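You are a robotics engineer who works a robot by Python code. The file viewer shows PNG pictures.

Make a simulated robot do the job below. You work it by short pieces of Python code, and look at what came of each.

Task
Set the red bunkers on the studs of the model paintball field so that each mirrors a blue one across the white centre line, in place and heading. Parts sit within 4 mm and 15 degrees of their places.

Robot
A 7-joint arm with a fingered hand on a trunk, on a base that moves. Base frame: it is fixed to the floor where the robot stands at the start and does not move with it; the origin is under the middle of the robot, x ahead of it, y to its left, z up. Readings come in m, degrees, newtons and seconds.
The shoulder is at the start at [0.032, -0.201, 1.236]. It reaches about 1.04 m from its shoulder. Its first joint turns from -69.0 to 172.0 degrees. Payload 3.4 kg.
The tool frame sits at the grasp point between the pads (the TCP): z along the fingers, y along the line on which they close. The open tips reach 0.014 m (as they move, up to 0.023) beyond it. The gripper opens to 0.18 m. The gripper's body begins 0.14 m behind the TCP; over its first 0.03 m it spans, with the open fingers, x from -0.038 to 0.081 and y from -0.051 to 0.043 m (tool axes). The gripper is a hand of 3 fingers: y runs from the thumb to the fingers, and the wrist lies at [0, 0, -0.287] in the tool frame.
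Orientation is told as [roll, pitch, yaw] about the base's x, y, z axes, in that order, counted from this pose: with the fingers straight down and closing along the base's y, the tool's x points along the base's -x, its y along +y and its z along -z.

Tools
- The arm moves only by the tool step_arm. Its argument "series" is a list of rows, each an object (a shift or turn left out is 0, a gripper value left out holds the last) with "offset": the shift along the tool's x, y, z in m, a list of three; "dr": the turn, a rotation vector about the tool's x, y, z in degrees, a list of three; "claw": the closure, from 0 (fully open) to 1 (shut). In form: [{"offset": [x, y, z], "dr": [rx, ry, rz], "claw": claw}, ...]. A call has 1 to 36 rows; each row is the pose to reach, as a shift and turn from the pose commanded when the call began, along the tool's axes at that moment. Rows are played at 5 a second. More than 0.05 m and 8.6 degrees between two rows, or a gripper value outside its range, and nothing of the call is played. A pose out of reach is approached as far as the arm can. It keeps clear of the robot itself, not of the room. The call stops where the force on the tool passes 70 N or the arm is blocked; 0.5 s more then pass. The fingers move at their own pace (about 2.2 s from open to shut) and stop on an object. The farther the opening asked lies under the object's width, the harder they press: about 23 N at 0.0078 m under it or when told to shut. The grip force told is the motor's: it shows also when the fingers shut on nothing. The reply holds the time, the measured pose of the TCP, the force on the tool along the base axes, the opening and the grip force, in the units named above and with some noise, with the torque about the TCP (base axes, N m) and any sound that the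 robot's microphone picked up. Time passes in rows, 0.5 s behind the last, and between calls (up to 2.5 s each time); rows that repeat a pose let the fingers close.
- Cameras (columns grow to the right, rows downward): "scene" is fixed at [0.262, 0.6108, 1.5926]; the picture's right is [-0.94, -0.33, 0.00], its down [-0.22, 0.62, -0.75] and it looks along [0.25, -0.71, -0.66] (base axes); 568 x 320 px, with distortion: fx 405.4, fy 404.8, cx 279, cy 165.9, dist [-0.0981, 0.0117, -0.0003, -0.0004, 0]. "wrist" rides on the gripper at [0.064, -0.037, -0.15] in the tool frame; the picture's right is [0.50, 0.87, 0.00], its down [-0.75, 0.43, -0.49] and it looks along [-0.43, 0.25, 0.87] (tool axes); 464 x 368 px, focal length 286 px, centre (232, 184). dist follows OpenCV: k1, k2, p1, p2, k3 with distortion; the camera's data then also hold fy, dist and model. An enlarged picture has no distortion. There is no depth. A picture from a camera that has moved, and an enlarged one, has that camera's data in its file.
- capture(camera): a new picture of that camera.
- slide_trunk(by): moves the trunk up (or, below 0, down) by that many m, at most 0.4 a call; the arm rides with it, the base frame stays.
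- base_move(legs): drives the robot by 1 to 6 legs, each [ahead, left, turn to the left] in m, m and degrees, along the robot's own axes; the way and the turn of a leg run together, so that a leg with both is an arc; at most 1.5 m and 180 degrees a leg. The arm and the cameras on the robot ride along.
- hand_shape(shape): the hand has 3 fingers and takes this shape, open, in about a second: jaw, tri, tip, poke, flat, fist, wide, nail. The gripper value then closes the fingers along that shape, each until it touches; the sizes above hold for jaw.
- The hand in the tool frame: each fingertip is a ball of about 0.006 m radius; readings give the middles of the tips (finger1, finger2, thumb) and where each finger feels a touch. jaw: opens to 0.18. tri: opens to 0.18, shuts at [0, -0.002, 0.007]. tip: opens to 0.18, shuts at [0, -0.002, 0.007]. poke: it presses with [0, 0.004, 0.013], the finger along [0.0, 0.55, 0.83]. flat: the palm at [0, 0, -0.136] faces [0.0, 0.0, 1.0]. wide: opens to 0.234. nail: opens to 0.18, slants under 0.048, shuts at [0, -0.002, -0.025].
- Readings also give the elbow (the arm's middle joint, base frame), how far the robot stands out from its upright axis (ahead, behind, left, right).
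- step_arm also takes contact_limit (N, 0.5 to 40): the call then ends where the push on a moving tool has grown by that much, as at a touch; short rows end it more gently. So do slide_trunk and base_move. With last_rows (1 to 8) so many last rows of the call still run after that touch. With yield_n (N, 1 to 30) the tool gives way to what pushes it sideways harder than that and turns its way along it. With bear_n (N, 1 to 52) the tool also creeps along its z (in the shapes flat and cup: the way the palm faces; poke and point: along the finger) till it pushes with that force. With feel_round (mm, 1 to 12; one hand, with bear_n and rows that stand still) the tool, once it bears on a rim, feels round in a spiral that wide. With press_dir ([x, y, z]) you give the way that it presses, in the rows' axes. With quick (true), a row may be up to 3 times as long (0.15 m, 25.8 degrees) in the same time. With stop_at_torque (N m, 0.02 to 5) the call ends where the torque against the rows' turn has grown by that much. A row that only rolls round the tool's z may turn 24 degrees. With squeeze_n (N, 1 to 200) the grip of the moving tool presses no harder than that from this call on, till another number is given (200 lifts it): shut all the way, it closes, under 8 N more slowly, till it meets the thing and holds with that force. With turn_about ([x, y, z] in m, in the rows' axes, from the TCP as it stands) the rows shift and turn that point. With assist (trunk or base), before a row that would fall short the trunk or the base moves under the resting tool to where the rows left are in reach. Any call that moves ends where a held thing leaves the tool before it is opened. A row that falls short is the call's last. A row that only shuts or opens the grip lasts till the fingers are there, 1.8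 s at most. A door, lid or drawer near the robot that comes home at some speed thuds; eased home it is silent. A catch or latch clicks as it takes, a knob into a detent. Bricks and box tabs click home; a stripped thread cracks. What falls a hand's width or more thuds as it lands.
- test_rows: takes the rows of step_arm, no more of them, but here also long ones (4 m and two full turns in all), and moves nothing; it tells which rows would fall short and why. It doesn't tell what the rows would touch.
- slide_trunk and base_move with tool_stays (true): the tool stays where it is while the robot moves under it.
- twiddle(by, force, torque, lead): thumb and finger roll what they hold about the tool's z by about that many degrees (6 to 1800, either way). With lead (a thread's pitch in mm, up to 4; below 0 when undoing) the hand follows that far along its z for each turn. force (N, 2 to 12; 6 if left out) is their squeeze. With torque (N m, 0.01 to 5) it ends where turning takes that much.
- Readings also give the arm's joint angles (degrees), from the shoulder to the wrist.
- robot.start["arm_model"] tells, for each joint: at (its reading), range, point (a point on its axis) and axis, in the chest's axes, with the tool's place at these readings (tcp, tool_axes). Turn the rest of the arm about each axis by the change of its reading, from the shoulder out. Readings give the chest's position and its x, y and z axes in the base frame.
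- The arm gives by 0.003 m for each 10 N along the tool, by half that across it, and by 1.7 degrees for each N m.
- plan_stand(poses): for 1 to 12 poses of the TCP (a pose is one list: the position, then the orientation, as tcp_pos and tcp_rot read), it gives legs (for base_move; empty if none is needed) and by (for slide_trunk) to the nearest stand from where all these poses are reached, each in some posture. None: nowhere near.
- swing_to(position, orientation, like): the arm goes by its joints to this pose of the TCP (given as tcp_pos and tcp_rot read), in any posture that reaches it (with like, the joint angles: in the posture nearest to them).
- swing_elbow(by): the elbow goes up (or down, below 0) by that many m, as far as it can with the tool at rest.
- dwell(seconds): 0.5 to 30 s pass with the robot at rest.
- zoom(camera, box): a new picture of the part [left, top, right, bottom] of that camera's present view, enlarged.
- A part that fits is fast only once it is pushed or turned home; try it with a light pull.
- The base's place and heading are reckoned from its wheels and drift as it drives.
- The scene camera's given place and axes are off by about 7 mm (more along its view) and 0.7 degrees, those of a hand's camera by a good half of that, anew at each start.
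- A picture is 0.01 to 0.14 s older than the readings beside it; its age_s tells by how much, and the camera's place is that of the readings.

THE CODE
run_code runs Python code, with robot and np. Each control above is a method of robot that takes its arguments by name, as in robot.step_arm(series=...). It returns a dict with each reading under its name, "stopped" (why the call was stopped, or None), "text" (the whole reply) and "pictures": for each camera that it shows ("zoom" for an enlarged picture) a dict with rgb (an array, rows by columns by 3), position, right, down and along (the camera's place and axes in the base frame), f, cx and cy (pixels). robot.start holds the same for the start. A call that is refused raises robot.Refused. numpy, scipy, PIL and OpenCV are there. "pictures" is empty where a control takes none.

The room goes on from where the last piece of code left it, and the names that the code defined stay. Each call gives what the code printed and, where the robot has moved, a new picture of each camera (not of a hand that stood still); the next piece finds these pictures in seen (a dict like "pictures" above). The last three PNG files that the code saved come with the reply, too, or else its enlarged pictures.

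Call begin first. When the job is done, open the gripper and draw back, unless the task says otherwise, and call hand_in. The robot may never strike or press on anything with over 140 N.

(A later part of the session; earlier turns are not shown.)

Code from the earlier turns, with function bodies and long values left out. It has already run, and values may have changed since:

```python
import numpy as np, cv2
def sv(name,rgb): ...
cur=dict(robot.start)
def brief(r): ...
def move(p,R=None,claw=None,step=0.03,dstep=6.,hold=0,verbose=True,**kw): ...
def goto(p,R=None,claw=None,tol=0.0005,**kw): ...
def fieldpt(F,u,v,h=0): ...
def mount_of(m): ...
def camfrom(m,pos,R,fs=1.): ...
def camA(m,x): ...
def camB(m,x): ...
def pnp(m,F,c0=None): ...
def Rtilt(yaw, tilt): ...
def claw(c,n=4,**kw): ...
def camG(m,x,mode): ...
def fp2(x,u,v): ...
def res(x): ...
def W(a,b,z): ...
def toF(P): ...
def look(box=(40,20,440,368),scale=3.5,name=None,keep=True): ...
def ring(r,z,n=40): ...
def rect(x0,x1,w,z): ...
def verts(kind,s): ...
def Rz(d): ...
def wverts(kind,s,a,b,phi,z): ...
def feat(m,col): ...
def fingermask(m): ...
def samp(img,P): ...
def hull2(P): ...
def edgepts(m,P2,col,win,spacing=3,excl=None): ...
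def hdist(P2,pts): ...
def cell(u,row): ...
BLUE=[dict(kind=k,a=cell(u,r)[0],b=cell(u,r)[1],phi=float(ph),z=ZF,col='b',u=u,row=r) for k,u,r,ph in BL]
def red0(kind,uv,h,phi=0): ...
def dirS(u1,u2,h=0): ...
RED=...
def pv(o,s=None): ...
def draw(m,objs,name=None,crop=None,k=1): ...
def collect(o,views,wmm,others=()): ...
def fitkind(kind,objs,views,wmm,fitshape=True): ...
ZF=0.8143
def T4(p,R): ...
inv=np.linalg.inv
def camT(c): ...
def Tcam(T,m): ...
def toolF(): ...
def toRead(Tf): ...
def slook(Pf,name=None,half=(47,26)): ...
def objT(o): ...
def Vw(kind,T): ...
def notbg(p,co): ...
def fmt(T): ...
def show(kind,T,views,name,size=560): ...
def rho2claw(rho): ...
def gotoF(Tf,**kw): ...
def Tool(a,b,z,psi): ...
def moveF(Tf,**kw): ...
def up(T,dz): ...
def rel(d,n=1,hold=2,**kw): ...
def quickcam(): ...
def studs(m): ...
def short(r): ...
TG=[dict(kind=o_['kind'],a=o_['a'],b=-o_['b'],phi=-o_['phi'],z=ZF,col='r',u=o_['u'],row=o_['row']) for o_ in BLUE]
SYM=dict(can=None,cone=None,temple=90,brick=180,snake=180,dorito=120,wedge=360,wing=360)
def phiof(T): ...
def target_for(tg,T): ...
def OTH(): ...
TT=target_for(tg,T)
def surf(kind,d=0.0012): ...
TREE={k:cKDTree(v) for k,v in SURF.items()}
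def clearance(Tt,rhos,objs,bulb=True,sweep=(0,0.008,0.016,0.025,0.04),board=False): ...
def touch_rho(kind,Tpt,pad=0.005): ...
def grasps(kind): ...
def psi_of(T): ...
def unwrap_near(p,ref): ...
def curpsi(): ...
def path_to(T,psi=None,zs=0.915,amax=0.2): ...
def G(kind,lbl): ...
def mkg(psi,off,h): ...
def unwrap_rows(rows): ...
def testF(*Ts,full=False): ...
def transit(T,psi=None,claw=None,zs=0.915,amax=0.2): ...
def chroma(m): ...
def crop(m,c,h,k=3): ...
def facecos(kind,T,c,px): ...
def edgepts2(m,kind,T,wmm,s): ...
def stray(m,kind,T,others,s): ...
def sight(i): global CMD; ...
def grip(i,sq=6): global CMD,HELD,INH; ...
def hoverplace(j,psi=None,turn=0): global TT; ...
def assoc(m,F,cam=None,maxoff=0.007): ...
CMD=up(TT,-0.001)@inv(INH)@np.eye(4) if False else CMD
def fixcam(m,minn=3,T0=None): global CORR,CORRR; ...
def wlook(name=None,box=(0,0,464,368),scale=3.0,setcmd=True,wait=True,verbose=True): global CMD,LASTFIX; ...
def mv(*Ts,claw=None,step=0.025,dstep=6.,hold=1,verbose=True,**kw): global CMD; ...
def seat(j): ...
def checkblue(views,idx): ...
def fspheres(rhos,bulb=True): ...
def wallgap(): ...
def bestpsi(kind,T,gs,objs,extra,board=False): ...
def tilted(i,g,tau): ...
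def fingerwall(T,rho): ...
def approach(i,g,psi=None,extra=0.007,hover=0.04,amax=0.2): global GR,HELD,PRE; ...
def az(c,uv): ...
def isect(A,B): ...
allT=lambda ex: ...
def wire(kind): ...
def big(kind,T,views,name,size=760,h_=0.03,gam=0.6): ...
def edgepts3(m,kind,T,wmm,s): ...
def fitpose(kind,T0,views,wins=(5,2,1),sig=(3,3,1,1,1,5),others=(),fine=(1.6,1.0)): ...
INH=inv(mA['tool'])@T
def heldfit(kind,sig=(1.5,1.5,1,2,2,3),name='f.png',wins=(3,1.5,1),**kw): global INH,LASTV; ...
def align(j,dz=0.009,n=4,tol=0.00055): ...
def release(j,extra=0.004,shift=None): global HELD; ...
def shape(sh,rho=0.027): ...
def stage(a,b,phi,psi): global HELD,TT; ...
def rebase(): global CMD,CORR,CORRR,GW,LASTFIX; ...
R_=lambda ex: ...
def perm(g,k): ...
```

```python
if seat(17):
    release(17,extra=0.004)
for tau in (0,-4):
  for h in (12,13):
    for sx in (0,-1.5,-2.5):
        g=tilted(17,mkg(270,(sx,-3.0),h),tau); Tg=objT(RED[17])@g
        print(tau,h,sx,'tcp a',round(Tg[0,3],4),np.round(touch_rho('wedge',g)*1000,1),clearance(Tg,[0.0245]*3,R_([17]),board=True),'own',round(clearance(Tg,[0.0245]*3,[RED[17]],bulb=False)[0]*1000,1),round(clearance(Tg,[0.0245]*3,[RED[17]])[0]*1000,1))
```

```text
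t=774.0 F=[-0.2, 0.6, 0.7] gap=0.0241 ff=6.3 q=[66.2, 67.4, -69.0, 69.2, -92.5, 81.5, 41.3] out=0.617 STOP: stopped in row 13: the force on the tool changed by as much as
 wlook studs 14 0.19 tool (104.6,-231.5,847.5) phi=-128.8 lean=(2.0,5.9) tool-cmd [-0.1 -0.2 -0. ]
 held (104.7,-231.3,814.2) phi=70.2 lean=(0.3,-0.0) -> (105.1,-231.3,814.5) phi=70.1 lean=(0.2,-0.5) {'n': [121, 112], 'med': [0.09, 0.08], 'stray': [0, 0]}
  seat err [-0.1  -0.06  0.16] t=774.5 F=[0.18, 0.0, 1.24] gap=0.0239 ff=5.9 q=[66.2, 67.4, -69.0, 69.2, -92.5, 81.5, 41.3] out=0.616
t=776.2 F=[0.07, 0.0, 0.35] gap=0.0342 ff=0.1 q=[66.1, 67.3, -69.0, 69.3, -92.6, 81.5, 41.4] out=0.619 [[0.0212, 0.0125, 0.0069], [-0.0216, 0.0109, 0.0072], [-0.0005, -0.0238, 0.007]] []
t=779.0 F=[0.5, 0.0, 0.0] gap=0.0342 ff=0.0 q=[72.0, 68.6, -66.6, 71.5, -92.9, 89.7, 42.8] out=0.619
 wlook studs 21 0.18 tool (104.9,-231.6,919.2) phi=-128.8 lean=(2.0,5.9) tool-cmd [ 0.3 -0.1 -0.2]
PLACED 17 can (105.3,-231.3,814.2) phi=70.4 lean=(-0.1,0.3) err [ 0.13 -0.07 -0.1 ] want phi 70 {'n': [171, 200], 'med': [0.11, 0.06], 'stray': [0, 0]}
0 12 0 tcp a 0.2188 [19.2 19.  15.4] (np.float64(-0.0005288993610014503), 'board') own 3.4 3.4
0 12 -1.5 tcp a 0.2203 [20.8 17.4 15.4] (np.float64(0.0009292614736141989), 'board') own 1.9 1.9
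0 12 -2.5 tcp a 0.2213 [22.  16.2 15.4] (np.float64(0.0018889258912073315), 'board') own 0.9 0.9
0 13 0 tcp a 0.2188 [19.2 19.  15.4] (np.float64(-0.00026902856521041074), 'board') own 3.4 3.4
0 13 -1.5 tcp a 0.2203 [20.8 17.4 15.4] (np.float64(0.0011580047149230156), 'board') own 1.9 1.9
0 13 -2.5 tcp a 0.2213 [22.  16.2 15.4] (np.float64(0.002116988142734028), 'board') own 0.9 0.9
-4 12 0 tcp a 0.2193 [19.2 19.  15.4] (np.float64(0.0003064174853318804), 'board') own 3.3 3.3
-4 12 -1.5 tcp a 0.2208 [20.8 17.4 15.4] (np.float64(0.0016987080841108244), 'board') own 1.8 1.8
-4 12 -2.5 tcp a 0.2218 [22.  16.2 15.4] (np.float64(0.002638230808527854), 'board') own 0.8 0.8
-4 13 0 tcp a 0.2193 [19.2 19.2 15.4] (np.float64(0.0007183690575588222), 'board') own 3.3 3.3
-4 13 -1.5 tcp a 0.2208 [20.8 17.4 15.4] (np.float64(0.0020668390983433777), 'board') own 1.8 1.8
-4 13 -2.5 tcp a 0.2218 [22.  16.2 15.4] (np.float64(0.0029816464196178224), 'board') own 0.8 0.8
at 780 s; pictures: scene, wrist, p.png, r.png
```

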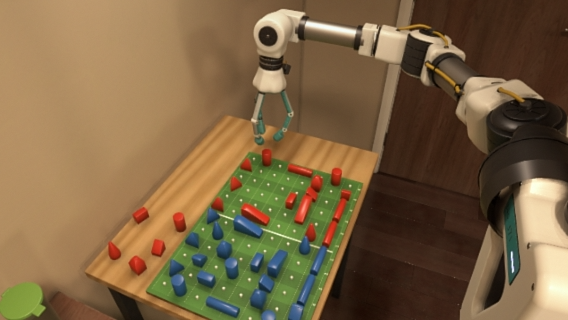

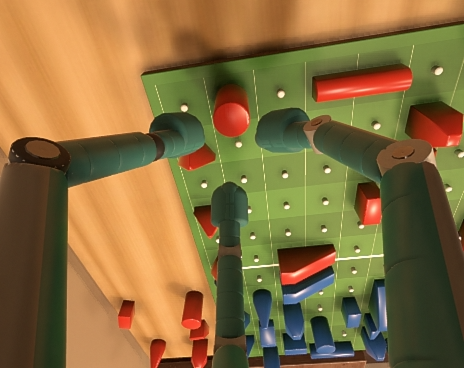

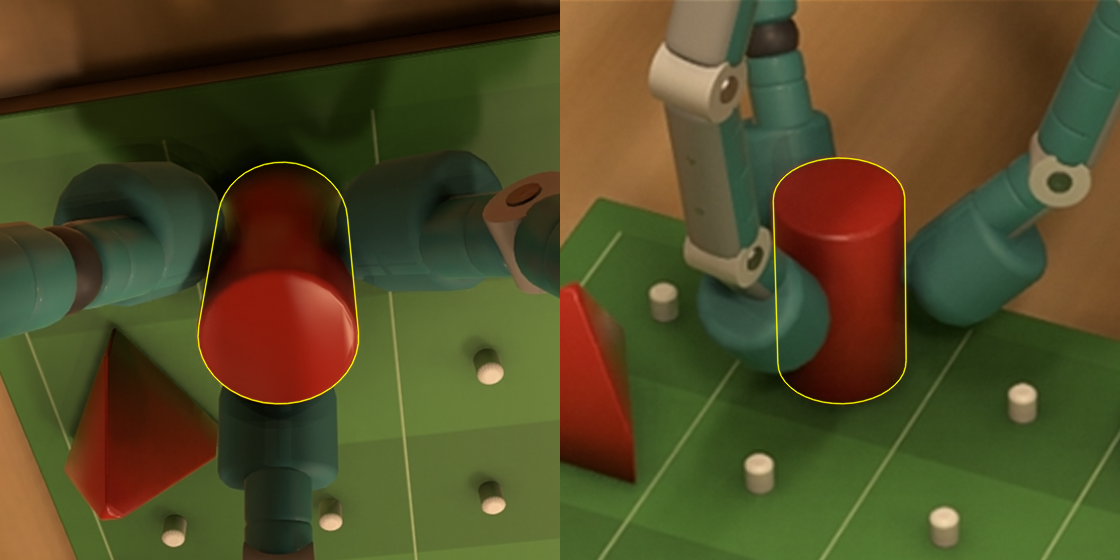

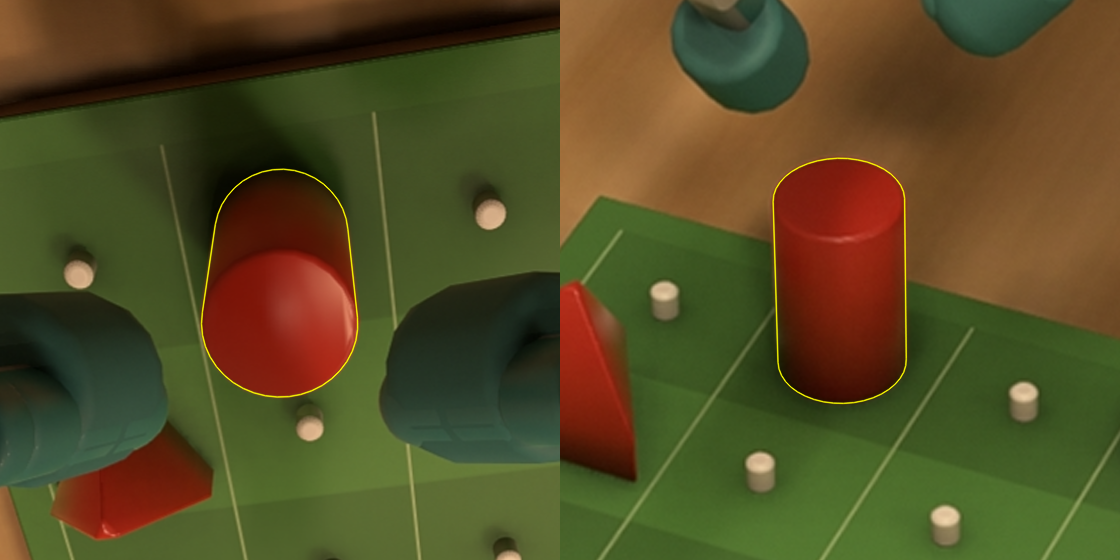

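```python
for i in [17,14,19,18,15]: print(i,RED[i])
o=RED[17]; oth=[q for q in RED+BLUE if q is not o]
for sx in (-1.5,-2,-2.5):
  for tau in (-4,-2,0):
    g=tilted(17,mkg(270,(sx,-3.0),13),tau); Tg=objT(o)@g; rh=touch_rho('wedge',g)
    for ex in (0.003,0.0037):
        PRE_=rh.max()+ex
        print(sx,tau,ex,np.round(rh*1000,1),clearance(Tg,[PRE_]*3,oth,board=True),clearance(Tg,[PRE_]*3,[o],bulb=True),round(psi_of(Tg)[0]),fingerwall(Tg,PRE_))
```

```text
17 {'kind': 'wedge', 'a': np.float64(0.21844603304922158), 'b': np.float64(0.15455322182272632), 'phi': np.float64(97.01175429955131), 'z': 0.8019, 'col': 'r'}
14 {'kind': 'brick', 'a': np.float64(0.3209085557466482), 'b': np.float64(0.08487144326206685), 'phi': np.float64(-109.1630393903315), 'z': 0.8019, 'col': 'r'}
19 {'kind': 'temple', 'a': np.float64(0.23157083023683694), 'b': np.float64(0.21599156867574068), 'phi': np.float64(-103.1372979960803), 'z': 0.8019, 'col': 'r'}
18 {'kind': 'cone', 'a': np.float64(0.3090803492310325), 'b': np.float64(0.2069809272761024), 'phi': 0, 'z': 0.8019, 'col': 'r'}
15 {'kind': 'can', 'a': np.float64(0.20942008782373658), 'b': np.float64(0.07025086053163343), 'phi': 0, 'z': 0.8019, 'col': 'r'}
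-1.5 -4 0.003 [20.8 17.4 15.4] (np.float64(0.0026162231522170835), 'board') (np.float64(0.0012171675048310354), ('r', 'wedge', None, None)) 7 0.086
-1.5 -4 0.0037 [20.8 17.4 15.4] (np.float64(0.0020668390983432233), 'board') (np.float64(0.0018260343674208765), ('r', 'wedge', None, None)) 7 0.086
-1.5 -2 0.003 [20.8 17.4 15.4] (np.float64(0.00214352658675219), 'board') (np.float64(0.001260380744123107), ('r', 'wedge', None, None)) 7 0.0905
-1.5 -2 0.0037 [20.8 17.4 15.4] (np.float64(0.0015651949607754737), 'board') (np.float64(0.001875410093831788), ('r', 'wedge', None, None)) 7 0.0902
-1.5 0 0.003 [20.8 17.4 15.4] (np.float64(0.0017605746613403982), 'board') (np.float64(0.0012873317139101793), ('r', 'wedge', None, None)) 7 0.0933
-1.5 0 0.0037 [20.8 17.4 15.4] (np.float64(0.001158004714922856), 'board') (np.float64(0.0018880712132013791), ('r', 'wedge', None, None)) 7 0.0931
-2 -4 0.003 [21.4 16.8 15.4] (np.float64(0.0026015363884065376), 'board') (np.float64(0.001242398068534661), ('r', 'wedge', None, None)) 7 0.0855
-2 -4 0.0037 [21.4 16.8 15.4] (np.float64(0.002054235827736393), 'board') (np.float64(0.0018383401394014625), ('r', 'wedge', None, None)) 7 0.0855
-2 -2 0.003 [21.4 16.8 15.4] (np.float64(0.002116026473915603), 'board') (np.float64(0.0012927485536840923), ('r', 'wedge', None, None)) 7 0.0898
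-2 -2 0.0037 [21.4 16.8 15.4] (np.float64(0.0015391314016361488), 'board') (np.float64(0.001882843066306014), ('r', 'wedge', None, None)) 7 0.0895
-2 0 0.003 [21.4 16.8 15.4] (np.float64(0.001723014883579269), 'board') (np.float64(0.00130574345352926), ('r', 'wedge', None, None)) 7 0.0926
-2 0 0.0037 [21.4 16.8 15.4] (np.float64(0.0011212952199154014), 'board') (np.float64(0.0018962654169146559), ('r', 'wedge', None, None)) 7 0.0924
-2.5 -4 0.003 [22.  16.2 15.4] (np.float64(0.0025875042002869303), 'board') (np.float64(0.0012521870382759996), ('r', 'wedge', None, None)) 7 0.085
-2.5 -4 0.0037 [22.  16.2 15.4] (np.float64(0.0020423113065055464), 'board') (np.float64(0.001862011898164882), ('r', 'wedge', None, None)) 7 0.085
-2.5 -2 0.003 [22.  16.2 15.4] (np.float64(0.0020890024776714904), 'board') (np.float64(0.0012977942880076443), ('r', 'wedge', None, None)) 7 0.0891
-2.5 -2 0.0037 [22.  16.2 15.4] (np.float64(0.0015135640115432423), 'board') (np.float64(0.001901474687294455), ('r', 'wedge', None, None)) 7 0.0888
-2.5 0 0.003 [22.  16.2 15.4] (np.float64(0.0016857783611325047), 'board') (np.float64(0.001311045720903935), ('r', 'wedge', None, None)) 7 0.0919
-2.5 0 0.0037 [22.  16.2 15.4] (np.float64(0.0010849218463044423), 'board') (np.float64(0.0019155960823860506), ('r', 'wedge', None, None)) 7 0.0917
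at 780 s; pictures: none, as the robot has not moved
```

```python
g=tilted(17,mkg(270,(-1.5,-3.0),13),-4)
im=approach(17,g,psi=7,extra=0.0036)
print(wallgap())
```

```text
pick 17 wedge psi 7 rho [20.8 17.4 15.4] clear (np.float64(0.0021448408834625673), 'board') model wall gap 0.086 ball heights [14.6 11.6 12.8]
t=784.0 F=[0.1, -0.4, -0.3] gap=0.0363 ff=0.1 q=[82.3, 17.3, -71.4, 44.3, -106.1, 97.4, 110.6] out=0.787
t=785.4 F=[-0.3, 0.1, -0.2] gap=0.0363 ff=0.1 q=[78.5, 16.8, -72.4, 42.6, -107.1, 92.9, 109.6] out=0.784
 wlook studs 3 0.06 tool (220.4,151.8,859.9) phi=-172.8 lean=(-3.8,-0.0) tool-cmd [-0.3  0.1 -2. ]
 seen (wrist only) (218.4,154.6,801.9) phi=97.0 lean=(0.0,0.0) -> (218.4,154.5,801.9) phi=96.5 lean=(0.0,-0.0) {'n': [69], 'med': [0.04], 'stray': [0]}
0.0594
at 786 s; pictures: scene, wrist, a.png
```

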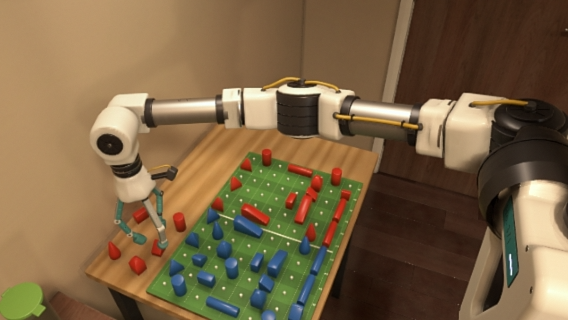

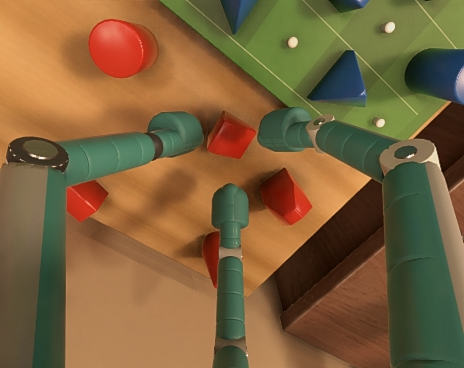

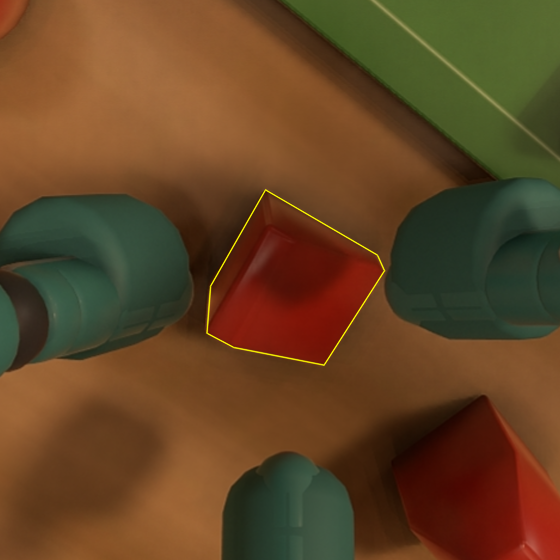

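```python
im=grip(17); print(wallgap())
```

```text
t=788.8 F=[0.3, 0.0, -0.2] gap=0.0363 ff=0.0 q=[76.2, 15.1, -73.0, 38.6, -107.8, 89.8, 108.1] out=0.786
t=791.4 F=[-0.01, 0.03, -0.12] gap=0.0226 ff=5.8 q=[76.2, 15.0, -73.0, 38.6, -107.8, 89.8, 108.1] out=0.786 [[0.0156, 0.009, 0.0073], [-0.0169, 0.0093, 0.0063], [0.0004, -0.014, 0.0059]] ['touch: [[0.0119, 0.0086, 0.0074], [-0.0119, 0.0087, 0.0065], [-0.0003, -0.0095, 0.0062]]']
 wlook studs 3 0.17 tool (220.6,151.9,820.9) phi=-173.3 lean=(-4.3,-0.1) tool-cmd [-0.2  0.1 -1. ]
 gripped (218.4,154.6,801.9) phi=97.0 lean=(0.0,0.0) -> (220.4,156.1,801.1) phi=98.1 lean=(0.6,0.2) {'n': [48], 'med': [0.05], 'stray': [1]}
t=793.7 F=[0.6, 0.1, -0.4] gap=0.022 ff=6.2 q=[78.7, 16.1, -72.7, 41.2, -106.9, 93.0, 109.5] out=0.787
[[0.0163, 0.0091, 0.0078], [-0.0162, 0.0098, 0.0065], [0.0004, -0.014, 0.0059]]
0.0564
at 794 s; pictures: scene, wrist, g.png
```

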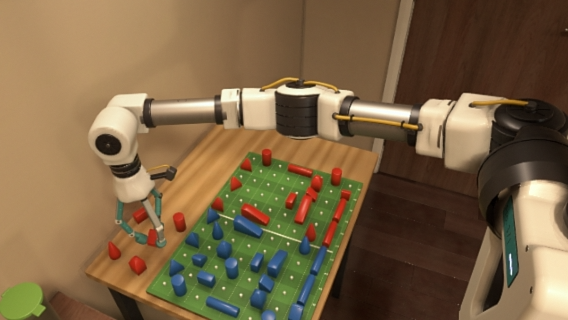

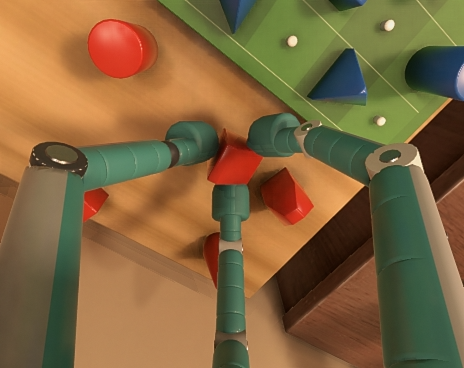

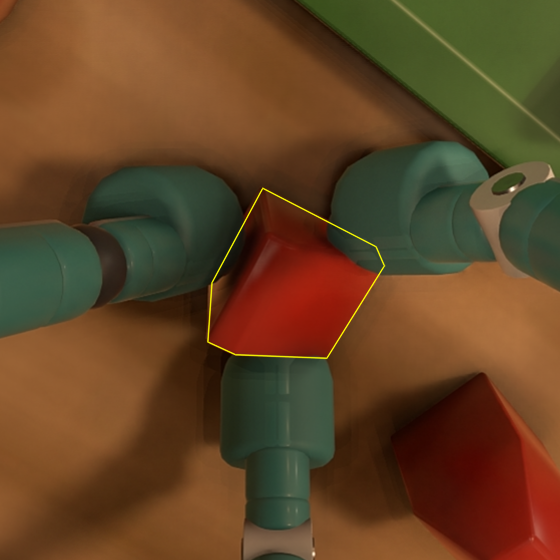

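```python
print(TG[10]); hoverplace(10,psi=0,turn=0); big(*LASTV,'b.png')
```

```text
{'kind': 'wedge', 'a': 0.10500000000000001, 'b': -0.14700000000000002, 'phi': 90.0, 'z': 0.8143, 'col': 'r', 'u': 6, 'row': 4}
place 10 wedge 6 4 psi -1 clear (np.float64(0.009288641387972401), ('r', 'dorito', 7, 3)) (np.float64(0.016651606251833262), ('r', 'dorito', 7, 3))
t=797.2 F=[0.0, -0.4, 0.3] gap=0.0216 ff=5.9 q=[74.1, 59.7, -67.6, 75.6, -99.3, 98.0, 108.1] out=0.64
t=798.0 F=[-0.7, 0.6, -0.4] gap=0.0216 ff=6.1 q=[71.8, 59.5, -68.1, 75.0, -99.8, 95.3, 107.7] out=0.639
 wlook studs 11 0.16 tool (103.8,-151.7,889.5) phi=178.7 lean=(-3.9,0.2) tool-cmd [-0.8 -0.3  0.3]
 held (104.3,-147.6,869.5) phi=90.2 lean=(0.3,0.4) -> (103.5,-147.8,871.0) phi=88.7 lean=(1.8,1.6) {'n': [69, 59], 'med': [0.11, 0.09], 'stray': [0, 0]}
t=800.8 F=[-0.1, 0.1, -0.8] gap=0.0214 ff=6.8 q=[67.0, 60.1, -68.1, 74.8, -99.6, 88.2, 105.7] out=0.632
 wlook studs 8 0.26 tool (105.3,-150.5,842.1) phi=179.8 lean=(-2.1,1.7) tool-cmd [0.4 1.1 0.4]
 held (105.6,-146.1,823.7) phi=89.6 lean=(-0.0,-0.0) -> (105.4,-145.7,823.6) phi=90.0 lean=(0.2,-1.0) {'n': [83, 70], 'med': [0.12, 0.11], 'stray': [0, 0]}
  err [0.26 1.48 9.35] 0.0
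 wlook studs 8 0.26 tool (105.1,-151.7,841.9) phi=179.8 lean=(-1.8,0.8) tool-cmd [ 0.1 -0.2  0.1]
 held (105.3,-147.2,823.4) phi=90.0 lean=(-0.1,-0.1) -> (105.3,-147.0,823.3) phi=90.1 lean=(0.0,-0.8) {'n': [82, 74], 'med': [0.11, 0.14], 'stray': [0, 0]}
  err [0.17 0.17 9.04] 0.1
at 804 s; pictures: scene, wrist, h.png, b.png
```

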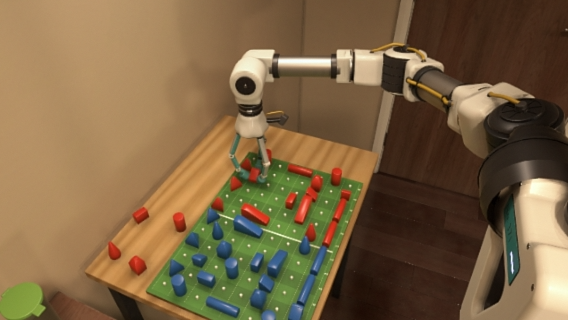

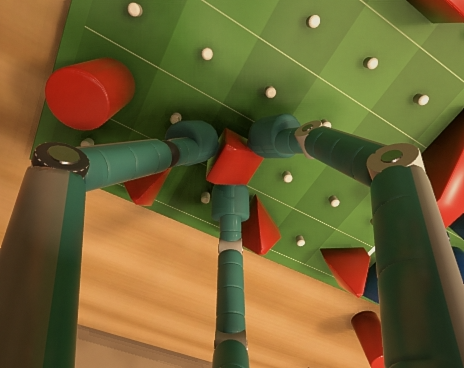

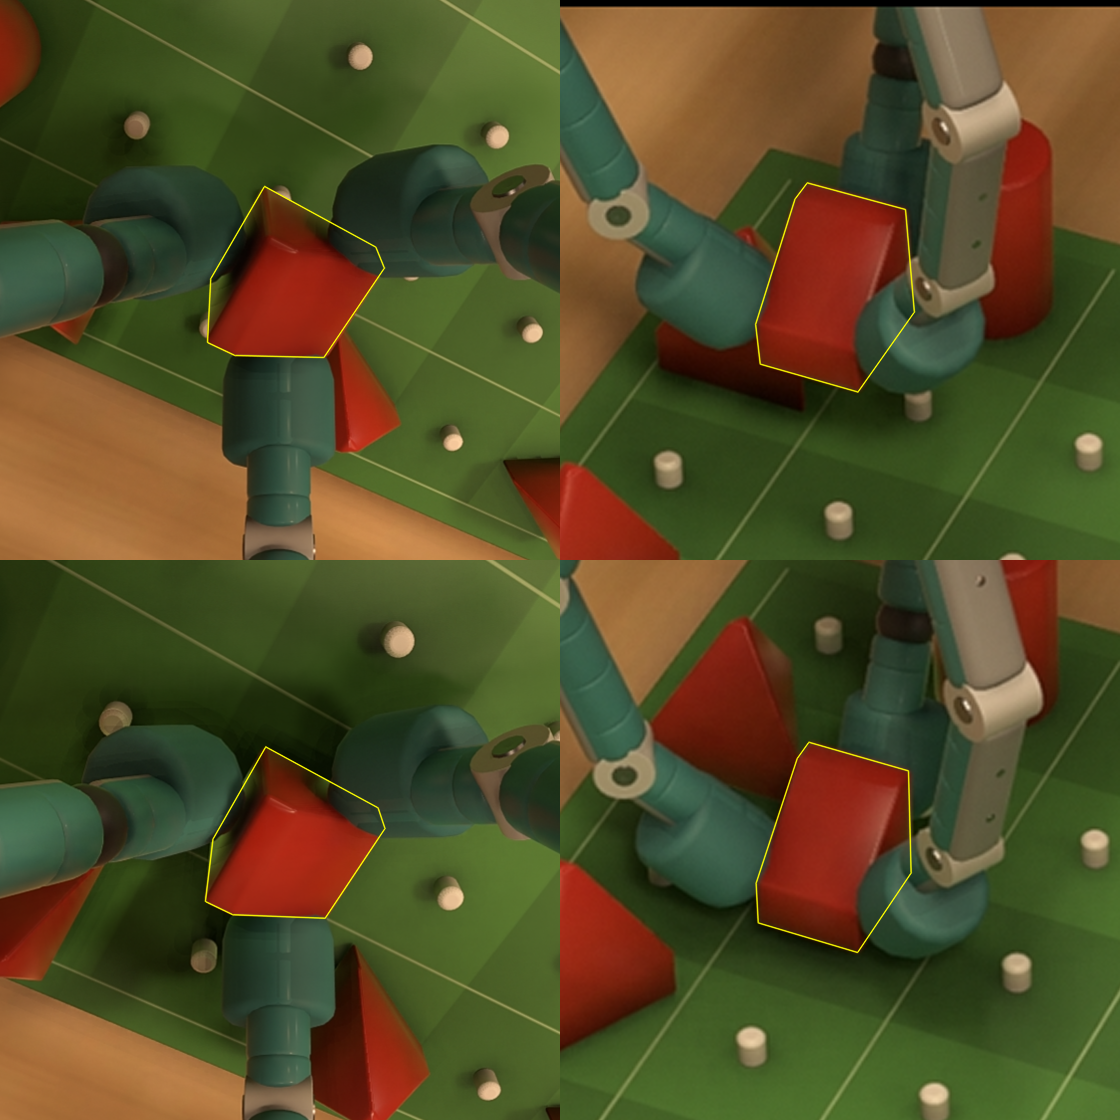

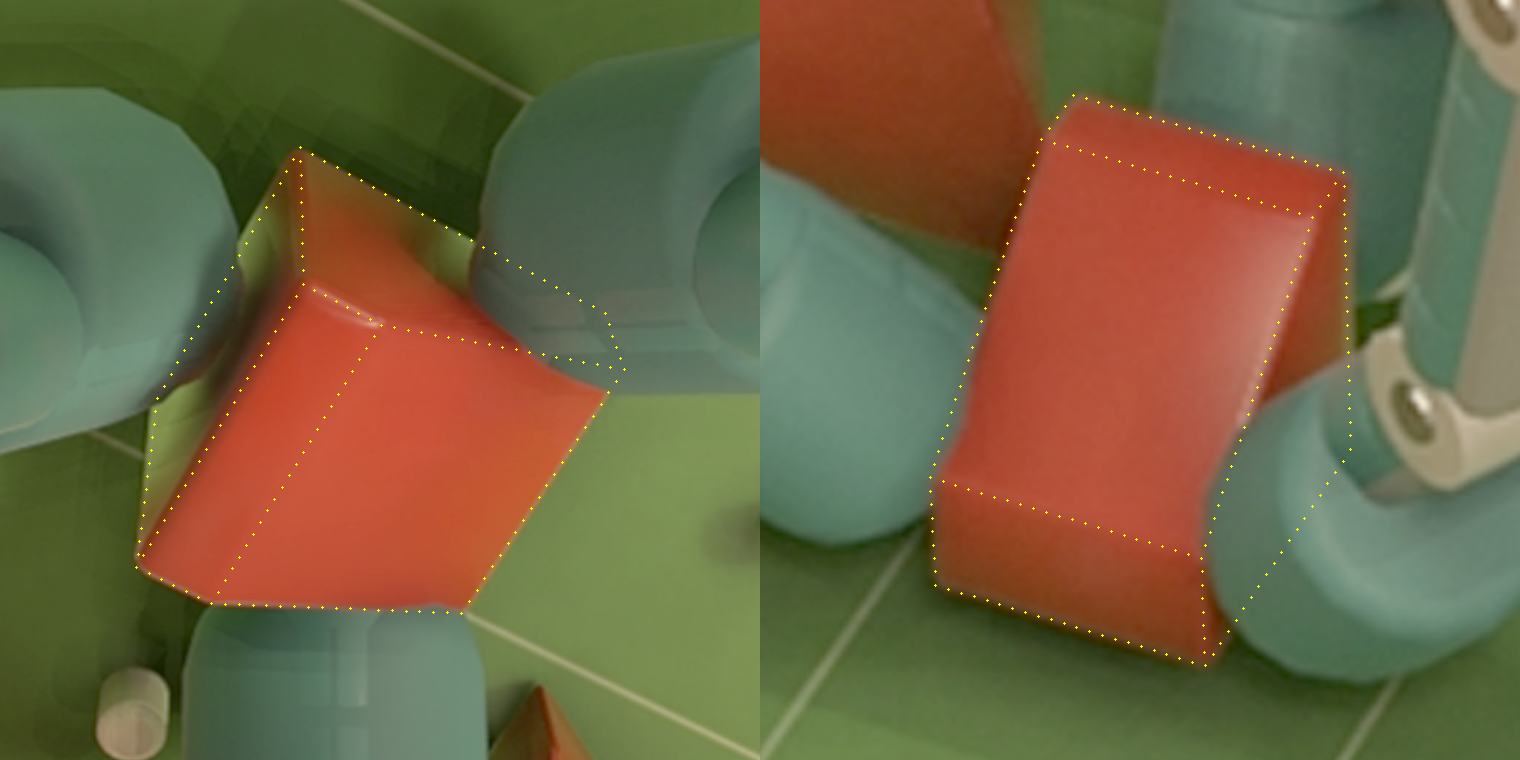

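```python
if seat(10): release(10,extra=0.004)
```

```text
t=806.5 F=[0.2, -0.3, 1.2] gap=0.0215 ff=6.3 q=[66.2, 59.9, -68.5, 74.9, -100.7, 87.0, 106.1] out=0.631
 wlook studs 8 0.26 tool (104.7,-152.1,832.1) phi=179.8 lean=(-1.7,0.8) tool-cmd [-0.4 -0.5  1.3]
 held (104.9,-147.5,813.6) phi=90.1 lean=(0.0,-0.8) -> (104.6,-147.7,814.2) phi=91.0 lean=(0.3,-0.8) {'n': [86, 83], 'med': [0.14, 0.09], 'stray': [0, 0]}
  seat err [-0.51 -0.48 -0.1 ] t=807.0 F=[0.05, -0.18, 1.95] gap=0.0215 ff=5.9 q=[66.2, 59.9, -68.5, 74.8, -100.7, 87.0, 106.1] out=0.631
t=808.7 F=[0.29, -0.04, 0.57] gap=0.0351 ff=0.1 q=[66.1, 59.8, -68.5, 74.9, -100.8, 86.9, 106.2] out=0.634 [[0.0203, 0.0122, 0.0075], [-0.0209, 0.0117, 0.0074], [0.0006, -0.0229, 0.0074]] []
t=811.8 F=[-0.8, -0.4, 0.6] gap=0.0351 ff=0.0 q=[72.4, 61.3, -68.0, 77.2, -98.9, 93.8, 107.1] out=0.634
 wlook studs 14 0.28 tool (105.2,-152.2,902.8) phi=179.7 lean=(-1.7,0.8) tool-cmd [ 0.5 -0.1 -1.2]
PLACED 10 wedge (104.6,-148.0,814.1) phi=90.7 lean=(0.8,0.7) err [-0.5  -0.8  -0.17] want phi 90 {'n': [155, 168], 'med': [0.18, 0.09], 'stray': [0, 0]}
at 812 s; pictures: scene, wrist, p.png, r.png
```

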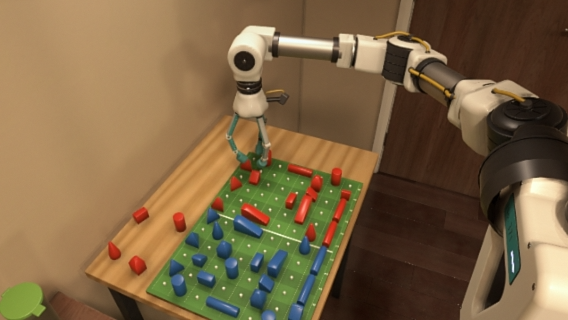

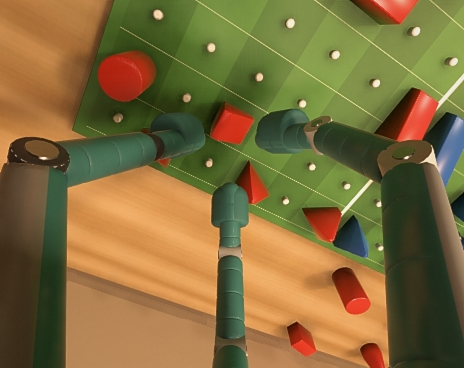

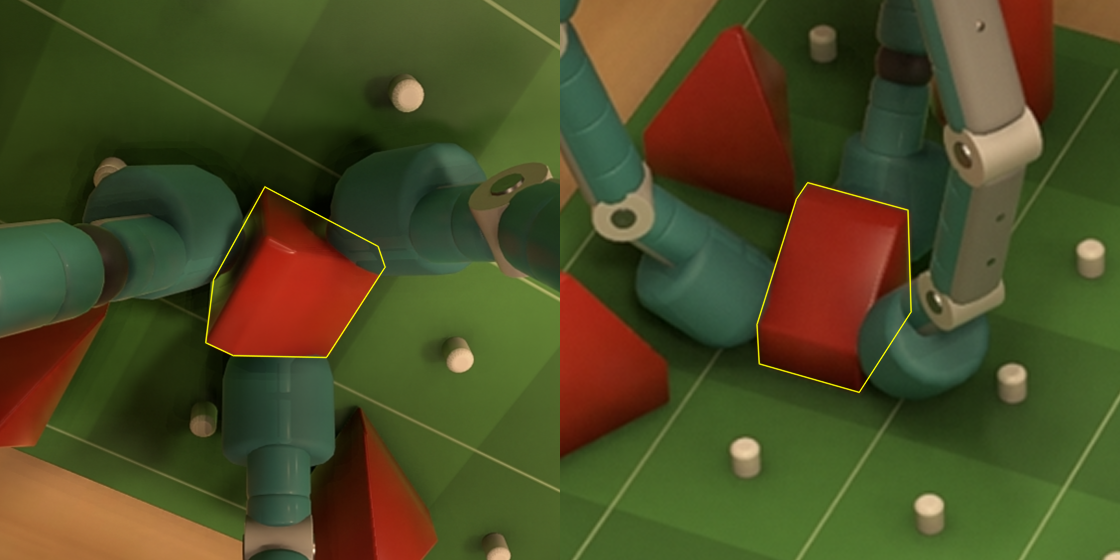

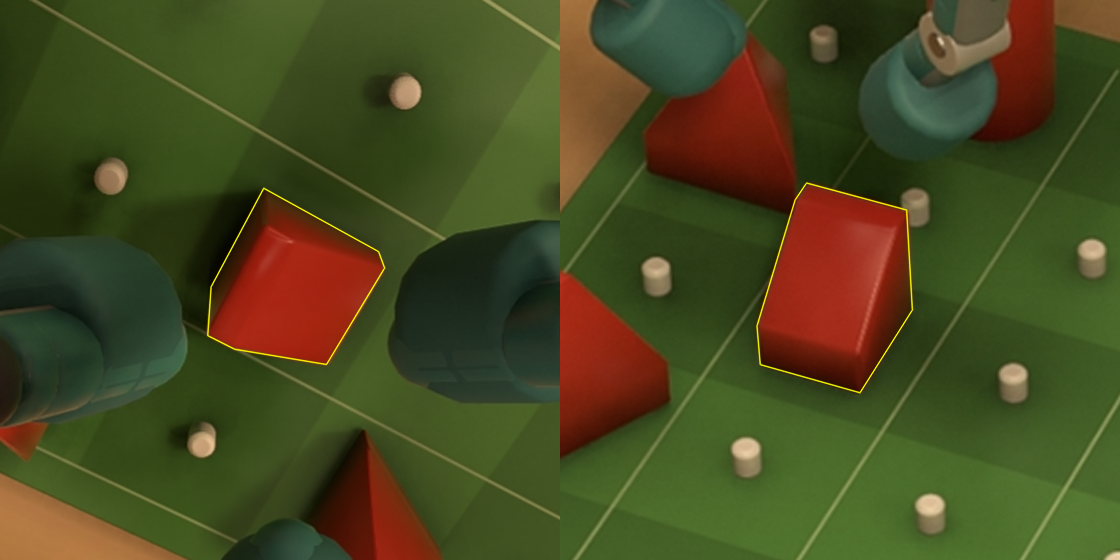

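```python
o=RED[14]; print(TG[14], SYM['brick'])
oth=[q for q in RED+BLUE if q is not o]
V=TREE['brick'].data; print(V.min(0),V.max(0))
for p in (90,270):
  for k in (0,1,-1):
    for tau in (12,14):
      g=tilted(14,perm(mkg(p,(0,-6),18),k),tau); Tg=objT(o)@g; rh=touch_rho('brick',g); P=rh.max()+0.006
      c=clearance(Tg,[P]*3,oth,board=True)
      s=f"p{p} k{k} tau{tau} psi {psi_of(Tg)[0]:.0f} rho {np.round(rh*1000,1)} clr {c[0]*1000:.1f} own {clearance(Tg,[P]*3,[o])[0]*1000:.1f} wall {fingerwall(Tg,P)}"
      for turn in (0,180):
        TT_=T4([TG[14]['a'],TG[14]['b'],ZF],Rz(TG[14]['phi']+turn)); Tt=TT_@g
        c2=clearance(Tt,[rh.max()+0.004]*3,BLUE+R_([14]))
        s+=f" | turn{turn} psi {psi_of(Tt)[0]:.0f} {c2[0]*1000:.1f} {c2[1][1] if c2[1] else None}"
      print(s)
```

```text
{'kind': 'brick', 'a': 0.063, 'b': -0.189, 'phi': -0.0, 'z': 0.8143, 'col': 'r', 'u': 5, 'row': 5} 180
[-0.0175 -0.0087 -0.    ] [0.0175 0.0087 0.0272]
p90 k0 tau12 psi -19 rho [16.  16.  16.4] clr 30.0 own 4.1 wall 0.0028 | turn0 psi 90 9.9 snake | turn180 psi -90 9.6 wedge
p90 k0 tau14 psi -19 rho [16.  16.2 16.4] clr 30.0 own 3.9 wall 0.006 | turn0 psi 90 9.6 snake | turn180 psi -90 9.7 wedge
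p90 k1 tau12 psi 101 rho [16.4 16.  16. ] clr 30.0 own 4.1 wall 0.0016 | turn0 psi -150 9.9 snake | turn180 psi 30 9.6 wedge
p90 k1 tau14 psi 101 rho [16.4 16.  16.2] clr 30.0 own 3.9 wall 0.006 | turn0 psi -150 9.6 snake | turn180 psi 30 9.7 wedge
p90 k-1 tau12 psi -139 rho [16.  16.4 16. ] clr 30.0 own 4.1 wall 0.0028 | turn0 psi -30 9.9 snake | turn180 psi 150 9.6 wedge
p90 k-1 tau14 psi -139 rho [16.2 16.4 16. ] clr 30.0 own 3.9 wall 0.006 | turn0 psi -30 9.6 snake | turn180 psi 150 9.7 wedge
p270 k0 tau12 psi 161 rho [16.  16.  16.4] clr 30.0 own 4.1 wall -0.0286 | turn0 psi -90 7.4 can | turn180 psi 90 13.3 snake
p270 k0 tau14 psi 161 rho [16.  16.2 16.4] clr 30.0 own 3.9 wall -0.022 | turn0 psi -90 6.5 can | turn180 psi 90 13.4 wedge
p270 k1 tau12 psi -79 rho [16.4 16.  16. ] clr 30.0 own 4.1 wall 0.0172 | turn0 psi 30 7.4 can | turn180 psi -150 13.3 snake
p270 k1 tau14 psi -79 rho [16.4 16.  16.2] clr 30.0 own 3.9 wall 0.0179 | turn0 psi 30 6.5 can | turn180 psi -150 13.4 wedge
p270 k-1 tau12 psi 41 rho [16.  16.4 16. ] clr 30.0 own 4.1 wall 0.0172 | turn0 psi 150 7.4 can | turn180 psi -30 13.3 snake
p270 k-1 tau14 psi 41 rho [16.2 16.4 16. ] clr 30.0 own 3.9 wall 0.0179 | turn0 psi 150 6.5 can | turn180 psi -30 13.4 wedge
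at 812 s; pictures: none, as the robot has not moved
```

```python
g=tilted(14,perm(mkg(270,(0,-6),18),-1),12); Tg=objT(RED[14])@g
wp=path_to(up(Tg,0.09),41); print(testF(*wp,Tg)[:300])
for turn,ps in ((0,150),(180,-30)):
    TT_=T4([TG[14]['a'],TG[14]['b'],ZF],Rz(TG[14]['phi']+turn)); Tt=TT_@g
    wp=path_to(up(Tt,0.07),ps); print(turn,testF(*wp,Tt)[:400])
print(cur['text'])
```

```text
every row is in reach
0 every row is in reach
180 every row is in reach
time: 812.3
tcp_pos: [0.5975, -0.1429, 0.9023]
tcp_rot: [0.9, 2.0, -3.1]
force: [-1.1, 0.4, 0.0]
mean force: [0.15, 0.14, -0.51]
moment: [0.02, 0.04, 0.01]
finger_gap: 0.0351
finger_force: 0.0
shape: tri
fingertips: [[0.0203, 0.0122, 0.0075], [-0.0209, 0.0117, 0.0074], [0.0006, -0.0229, 0.0074]]
joint angles: [72.4, 61.3, -68.0, 77.2, -98.9, 93.9, 107.1]
elbow: [0.2674, -0.262, 1.1839]
trunk travel left (down, up): [-0.349, 0.193]
robot x, y, heading: [0.0314, 0.2608, -0.0]
stands out: [0.634, 0.263, 0.258, 0.605]
chest position: [0.0477, 0.2555, 1.2431]
chest axes: [[0.9992, 0.0005, -0.039], [-0.0003, 1.0, 0.0057], [0.039, -0.0057, 0.9992]]
at 812 s; pictures: scene, wrist
```

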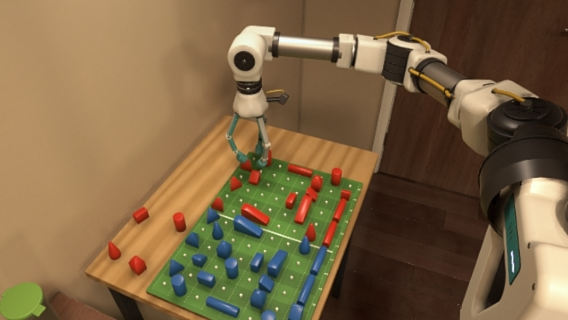

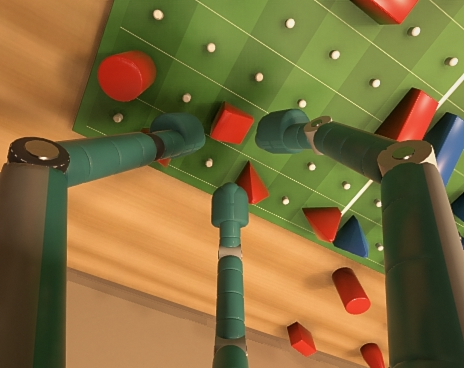

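```python
im=approach(14,g,psi=41,extra=0.006); print(wallgap())
```

```text
pick 14 brick psi 41 rho [16.  16.4 16. ] clear (0.03, None) model wall gap 0.0172 ball heights [13.4 19.5 21. ]
t=815.8 F=[0.4, -0.5, 0.5] gap=0.0337 ff=0.0 q=[80.5, 27.6, -70.9, 55.9, -111.8, 84.9, 77.8] out=0.785
 wall gap 45 mm short of it 0.0552
t=818.1 F=[-0.3, -1.1, -0.1] gap=0.0337 ff=0.0 q=[82.8, 20.2, -70.3, 39.0, -112.2, 82.2, 68.9] out=0.83
 wall gap 0.0102
t=819.4 F=[0.1, 0.8, 0.0] gap=0.0337 ff=0.1 q=[79.4, 19.3, -70.8, 37.0, -112.8, 77.9, 68.2] out=0.829
 wlook studs 0 None tool (321.0,91.5,866.1) phi=-138.5 lean=(11.9,0.1) tool-cmd [-0.4  1.  -0.6]
 seen (wrist only) (320.9,84.9,801.9) phi=-109.2 lean=(0.0,-0.0) -> (320.6,84.3,801.9) phi=-109.2 lean=(-0.0,0.0) {'n': [91], 'med': [0.03], 'stray': [0]}
0.0112
at 820 s; pictures: scene, wrist, a.png
```

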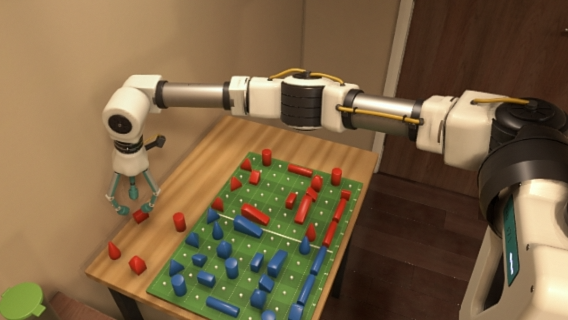

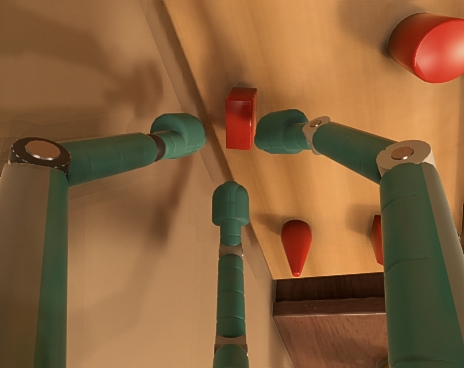

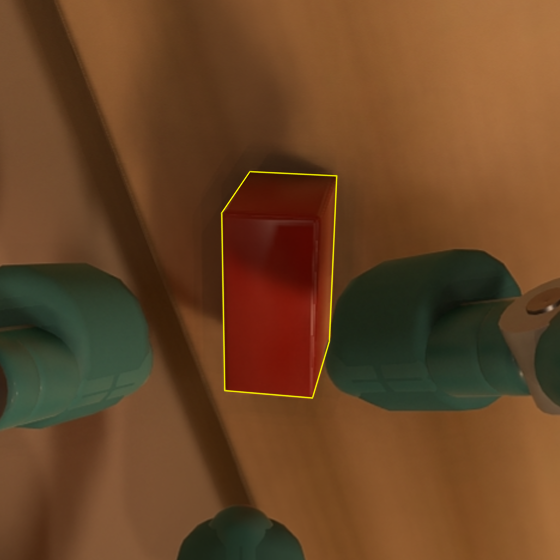

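```python
im=grip(14); print(wallgap())
```

```text
t=822.7 F=[-0.7, -0.4, -0.3] gap=0.0337 ff=0.0 q=[76.8, 17.9, -71.1, 33.6, -113.1, 74.1, 66.5] out=0.829
t=824.9 F=[-0.18, -0.02, 0.09] gap=0.0219 ff=5.6 q=[76.8, 17.9, -71.1, 33.6, -113.1, 74.1, 66.6] out=0.828 [[0.0129, 0.0064, 0.0059], [-0.0118, 0.0075, 0.0071], [-0.0006, -0.0164, 0.0065]] ['touch: [[0.0106, 0.0036, 0.0079], [-0.0084, 0.0051, 0.0069], [0.0015, -0.0119, 0.0054]]']
 wlook studs 0 None tool (321.0,90.6,826.3) phi=-138.5 lean=(11.9,0.0) tool-cmd [-0.4  0.  -0.5]
 gripped (320.9,84.9,801.9) phi=-109.2 lean=(0.0,-0.0) -> (319.8,81.8,801.5) phi=-106.8 lean=(-0.1,0.2) {'n': [75], 'med': [0.34], 'stray': [17]}
t=827.3 F=[-0.8, -0.9, 0.2] gap=0.0221 ff=6.0 q=[79.3, 19.5, -71.1, 37.2, -112.6, 77.7, 68.3] out=0.827
[[0.0143, 0.0067, 0.007], [-0.0107, 0.0076, 0.0049], [-0.0006, -0.0164, 0.0065]]
0.0131
at 827 s; pictures: scene, wrist, g.png
```

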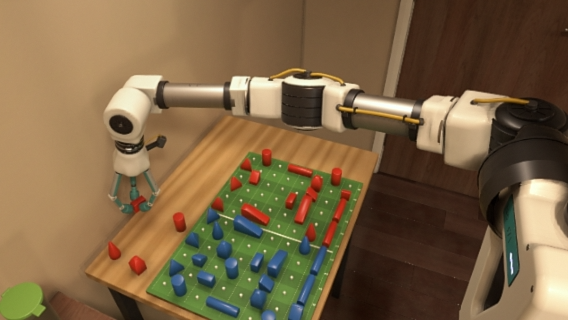

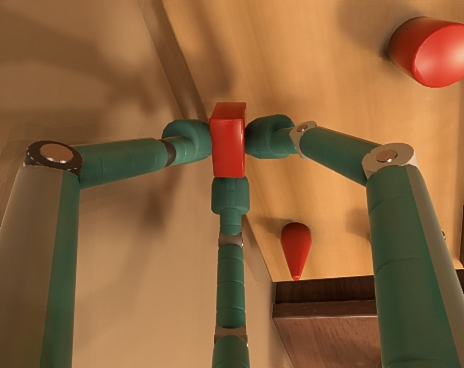

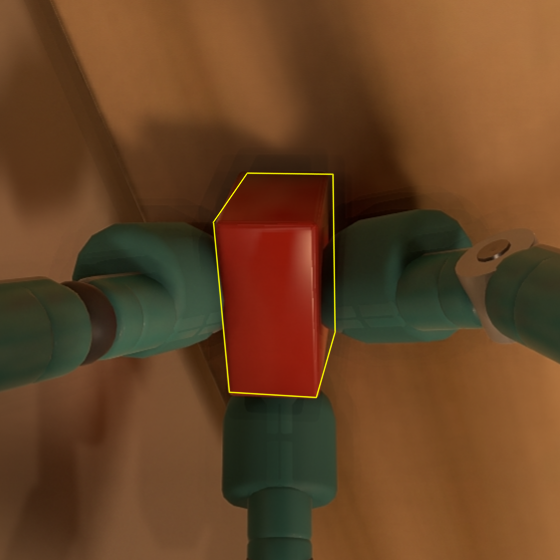

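```python
tg=TG[14]; TT=T4([tg['a']+0.00015,tg['b']-0.0002,ZF],Rz(tg['phi']+180)); Tt=TT@inv(INH)
transit(up(Tt,0.06),-30,zs=0.915); mv(up(Tt,0.055),step=0.015)
T,m,s,im1=heldfit('brick',name='h.png',sig=(2.5,2.5,1.5,5,5,4),wins=(6,4,2,1))
big(*LASTV,'b.png')
```

```text
t=832.4 F=[-0.2, -0.6, -0.7] gap=0.0219 ff=4.1 q=[72.9, 67.9, -68.4, 92.6, -109.0, 95.8, 147.2] out=0.593
t=833.4 F=[0.3, -0.9, -0.5] gap=0.0213 ff=4.4 q=[71.0, 67.6, -69.0, 92.1, -109.9, 93.4, 147.5] out=0.594
 wlook studs 9 0.21 tool (72.8,-188.8,894.4) phi=148.4 lean=(3.5,-11.4) tool-cmd [ 0.9 -0.9  0.3]
 held (64.0,-190.2,869.6) phi=-179.9 lean=(0.2,0.1) -> (63.0,-192.0,870.8) phi=178.8 lean=(1.6,4.1) {'n': [101, 60], 'med': [0.1, 0.08], 'stray': [0, 0]}
at 834 s; pictures: scene, wrist, h.png, b.png
```

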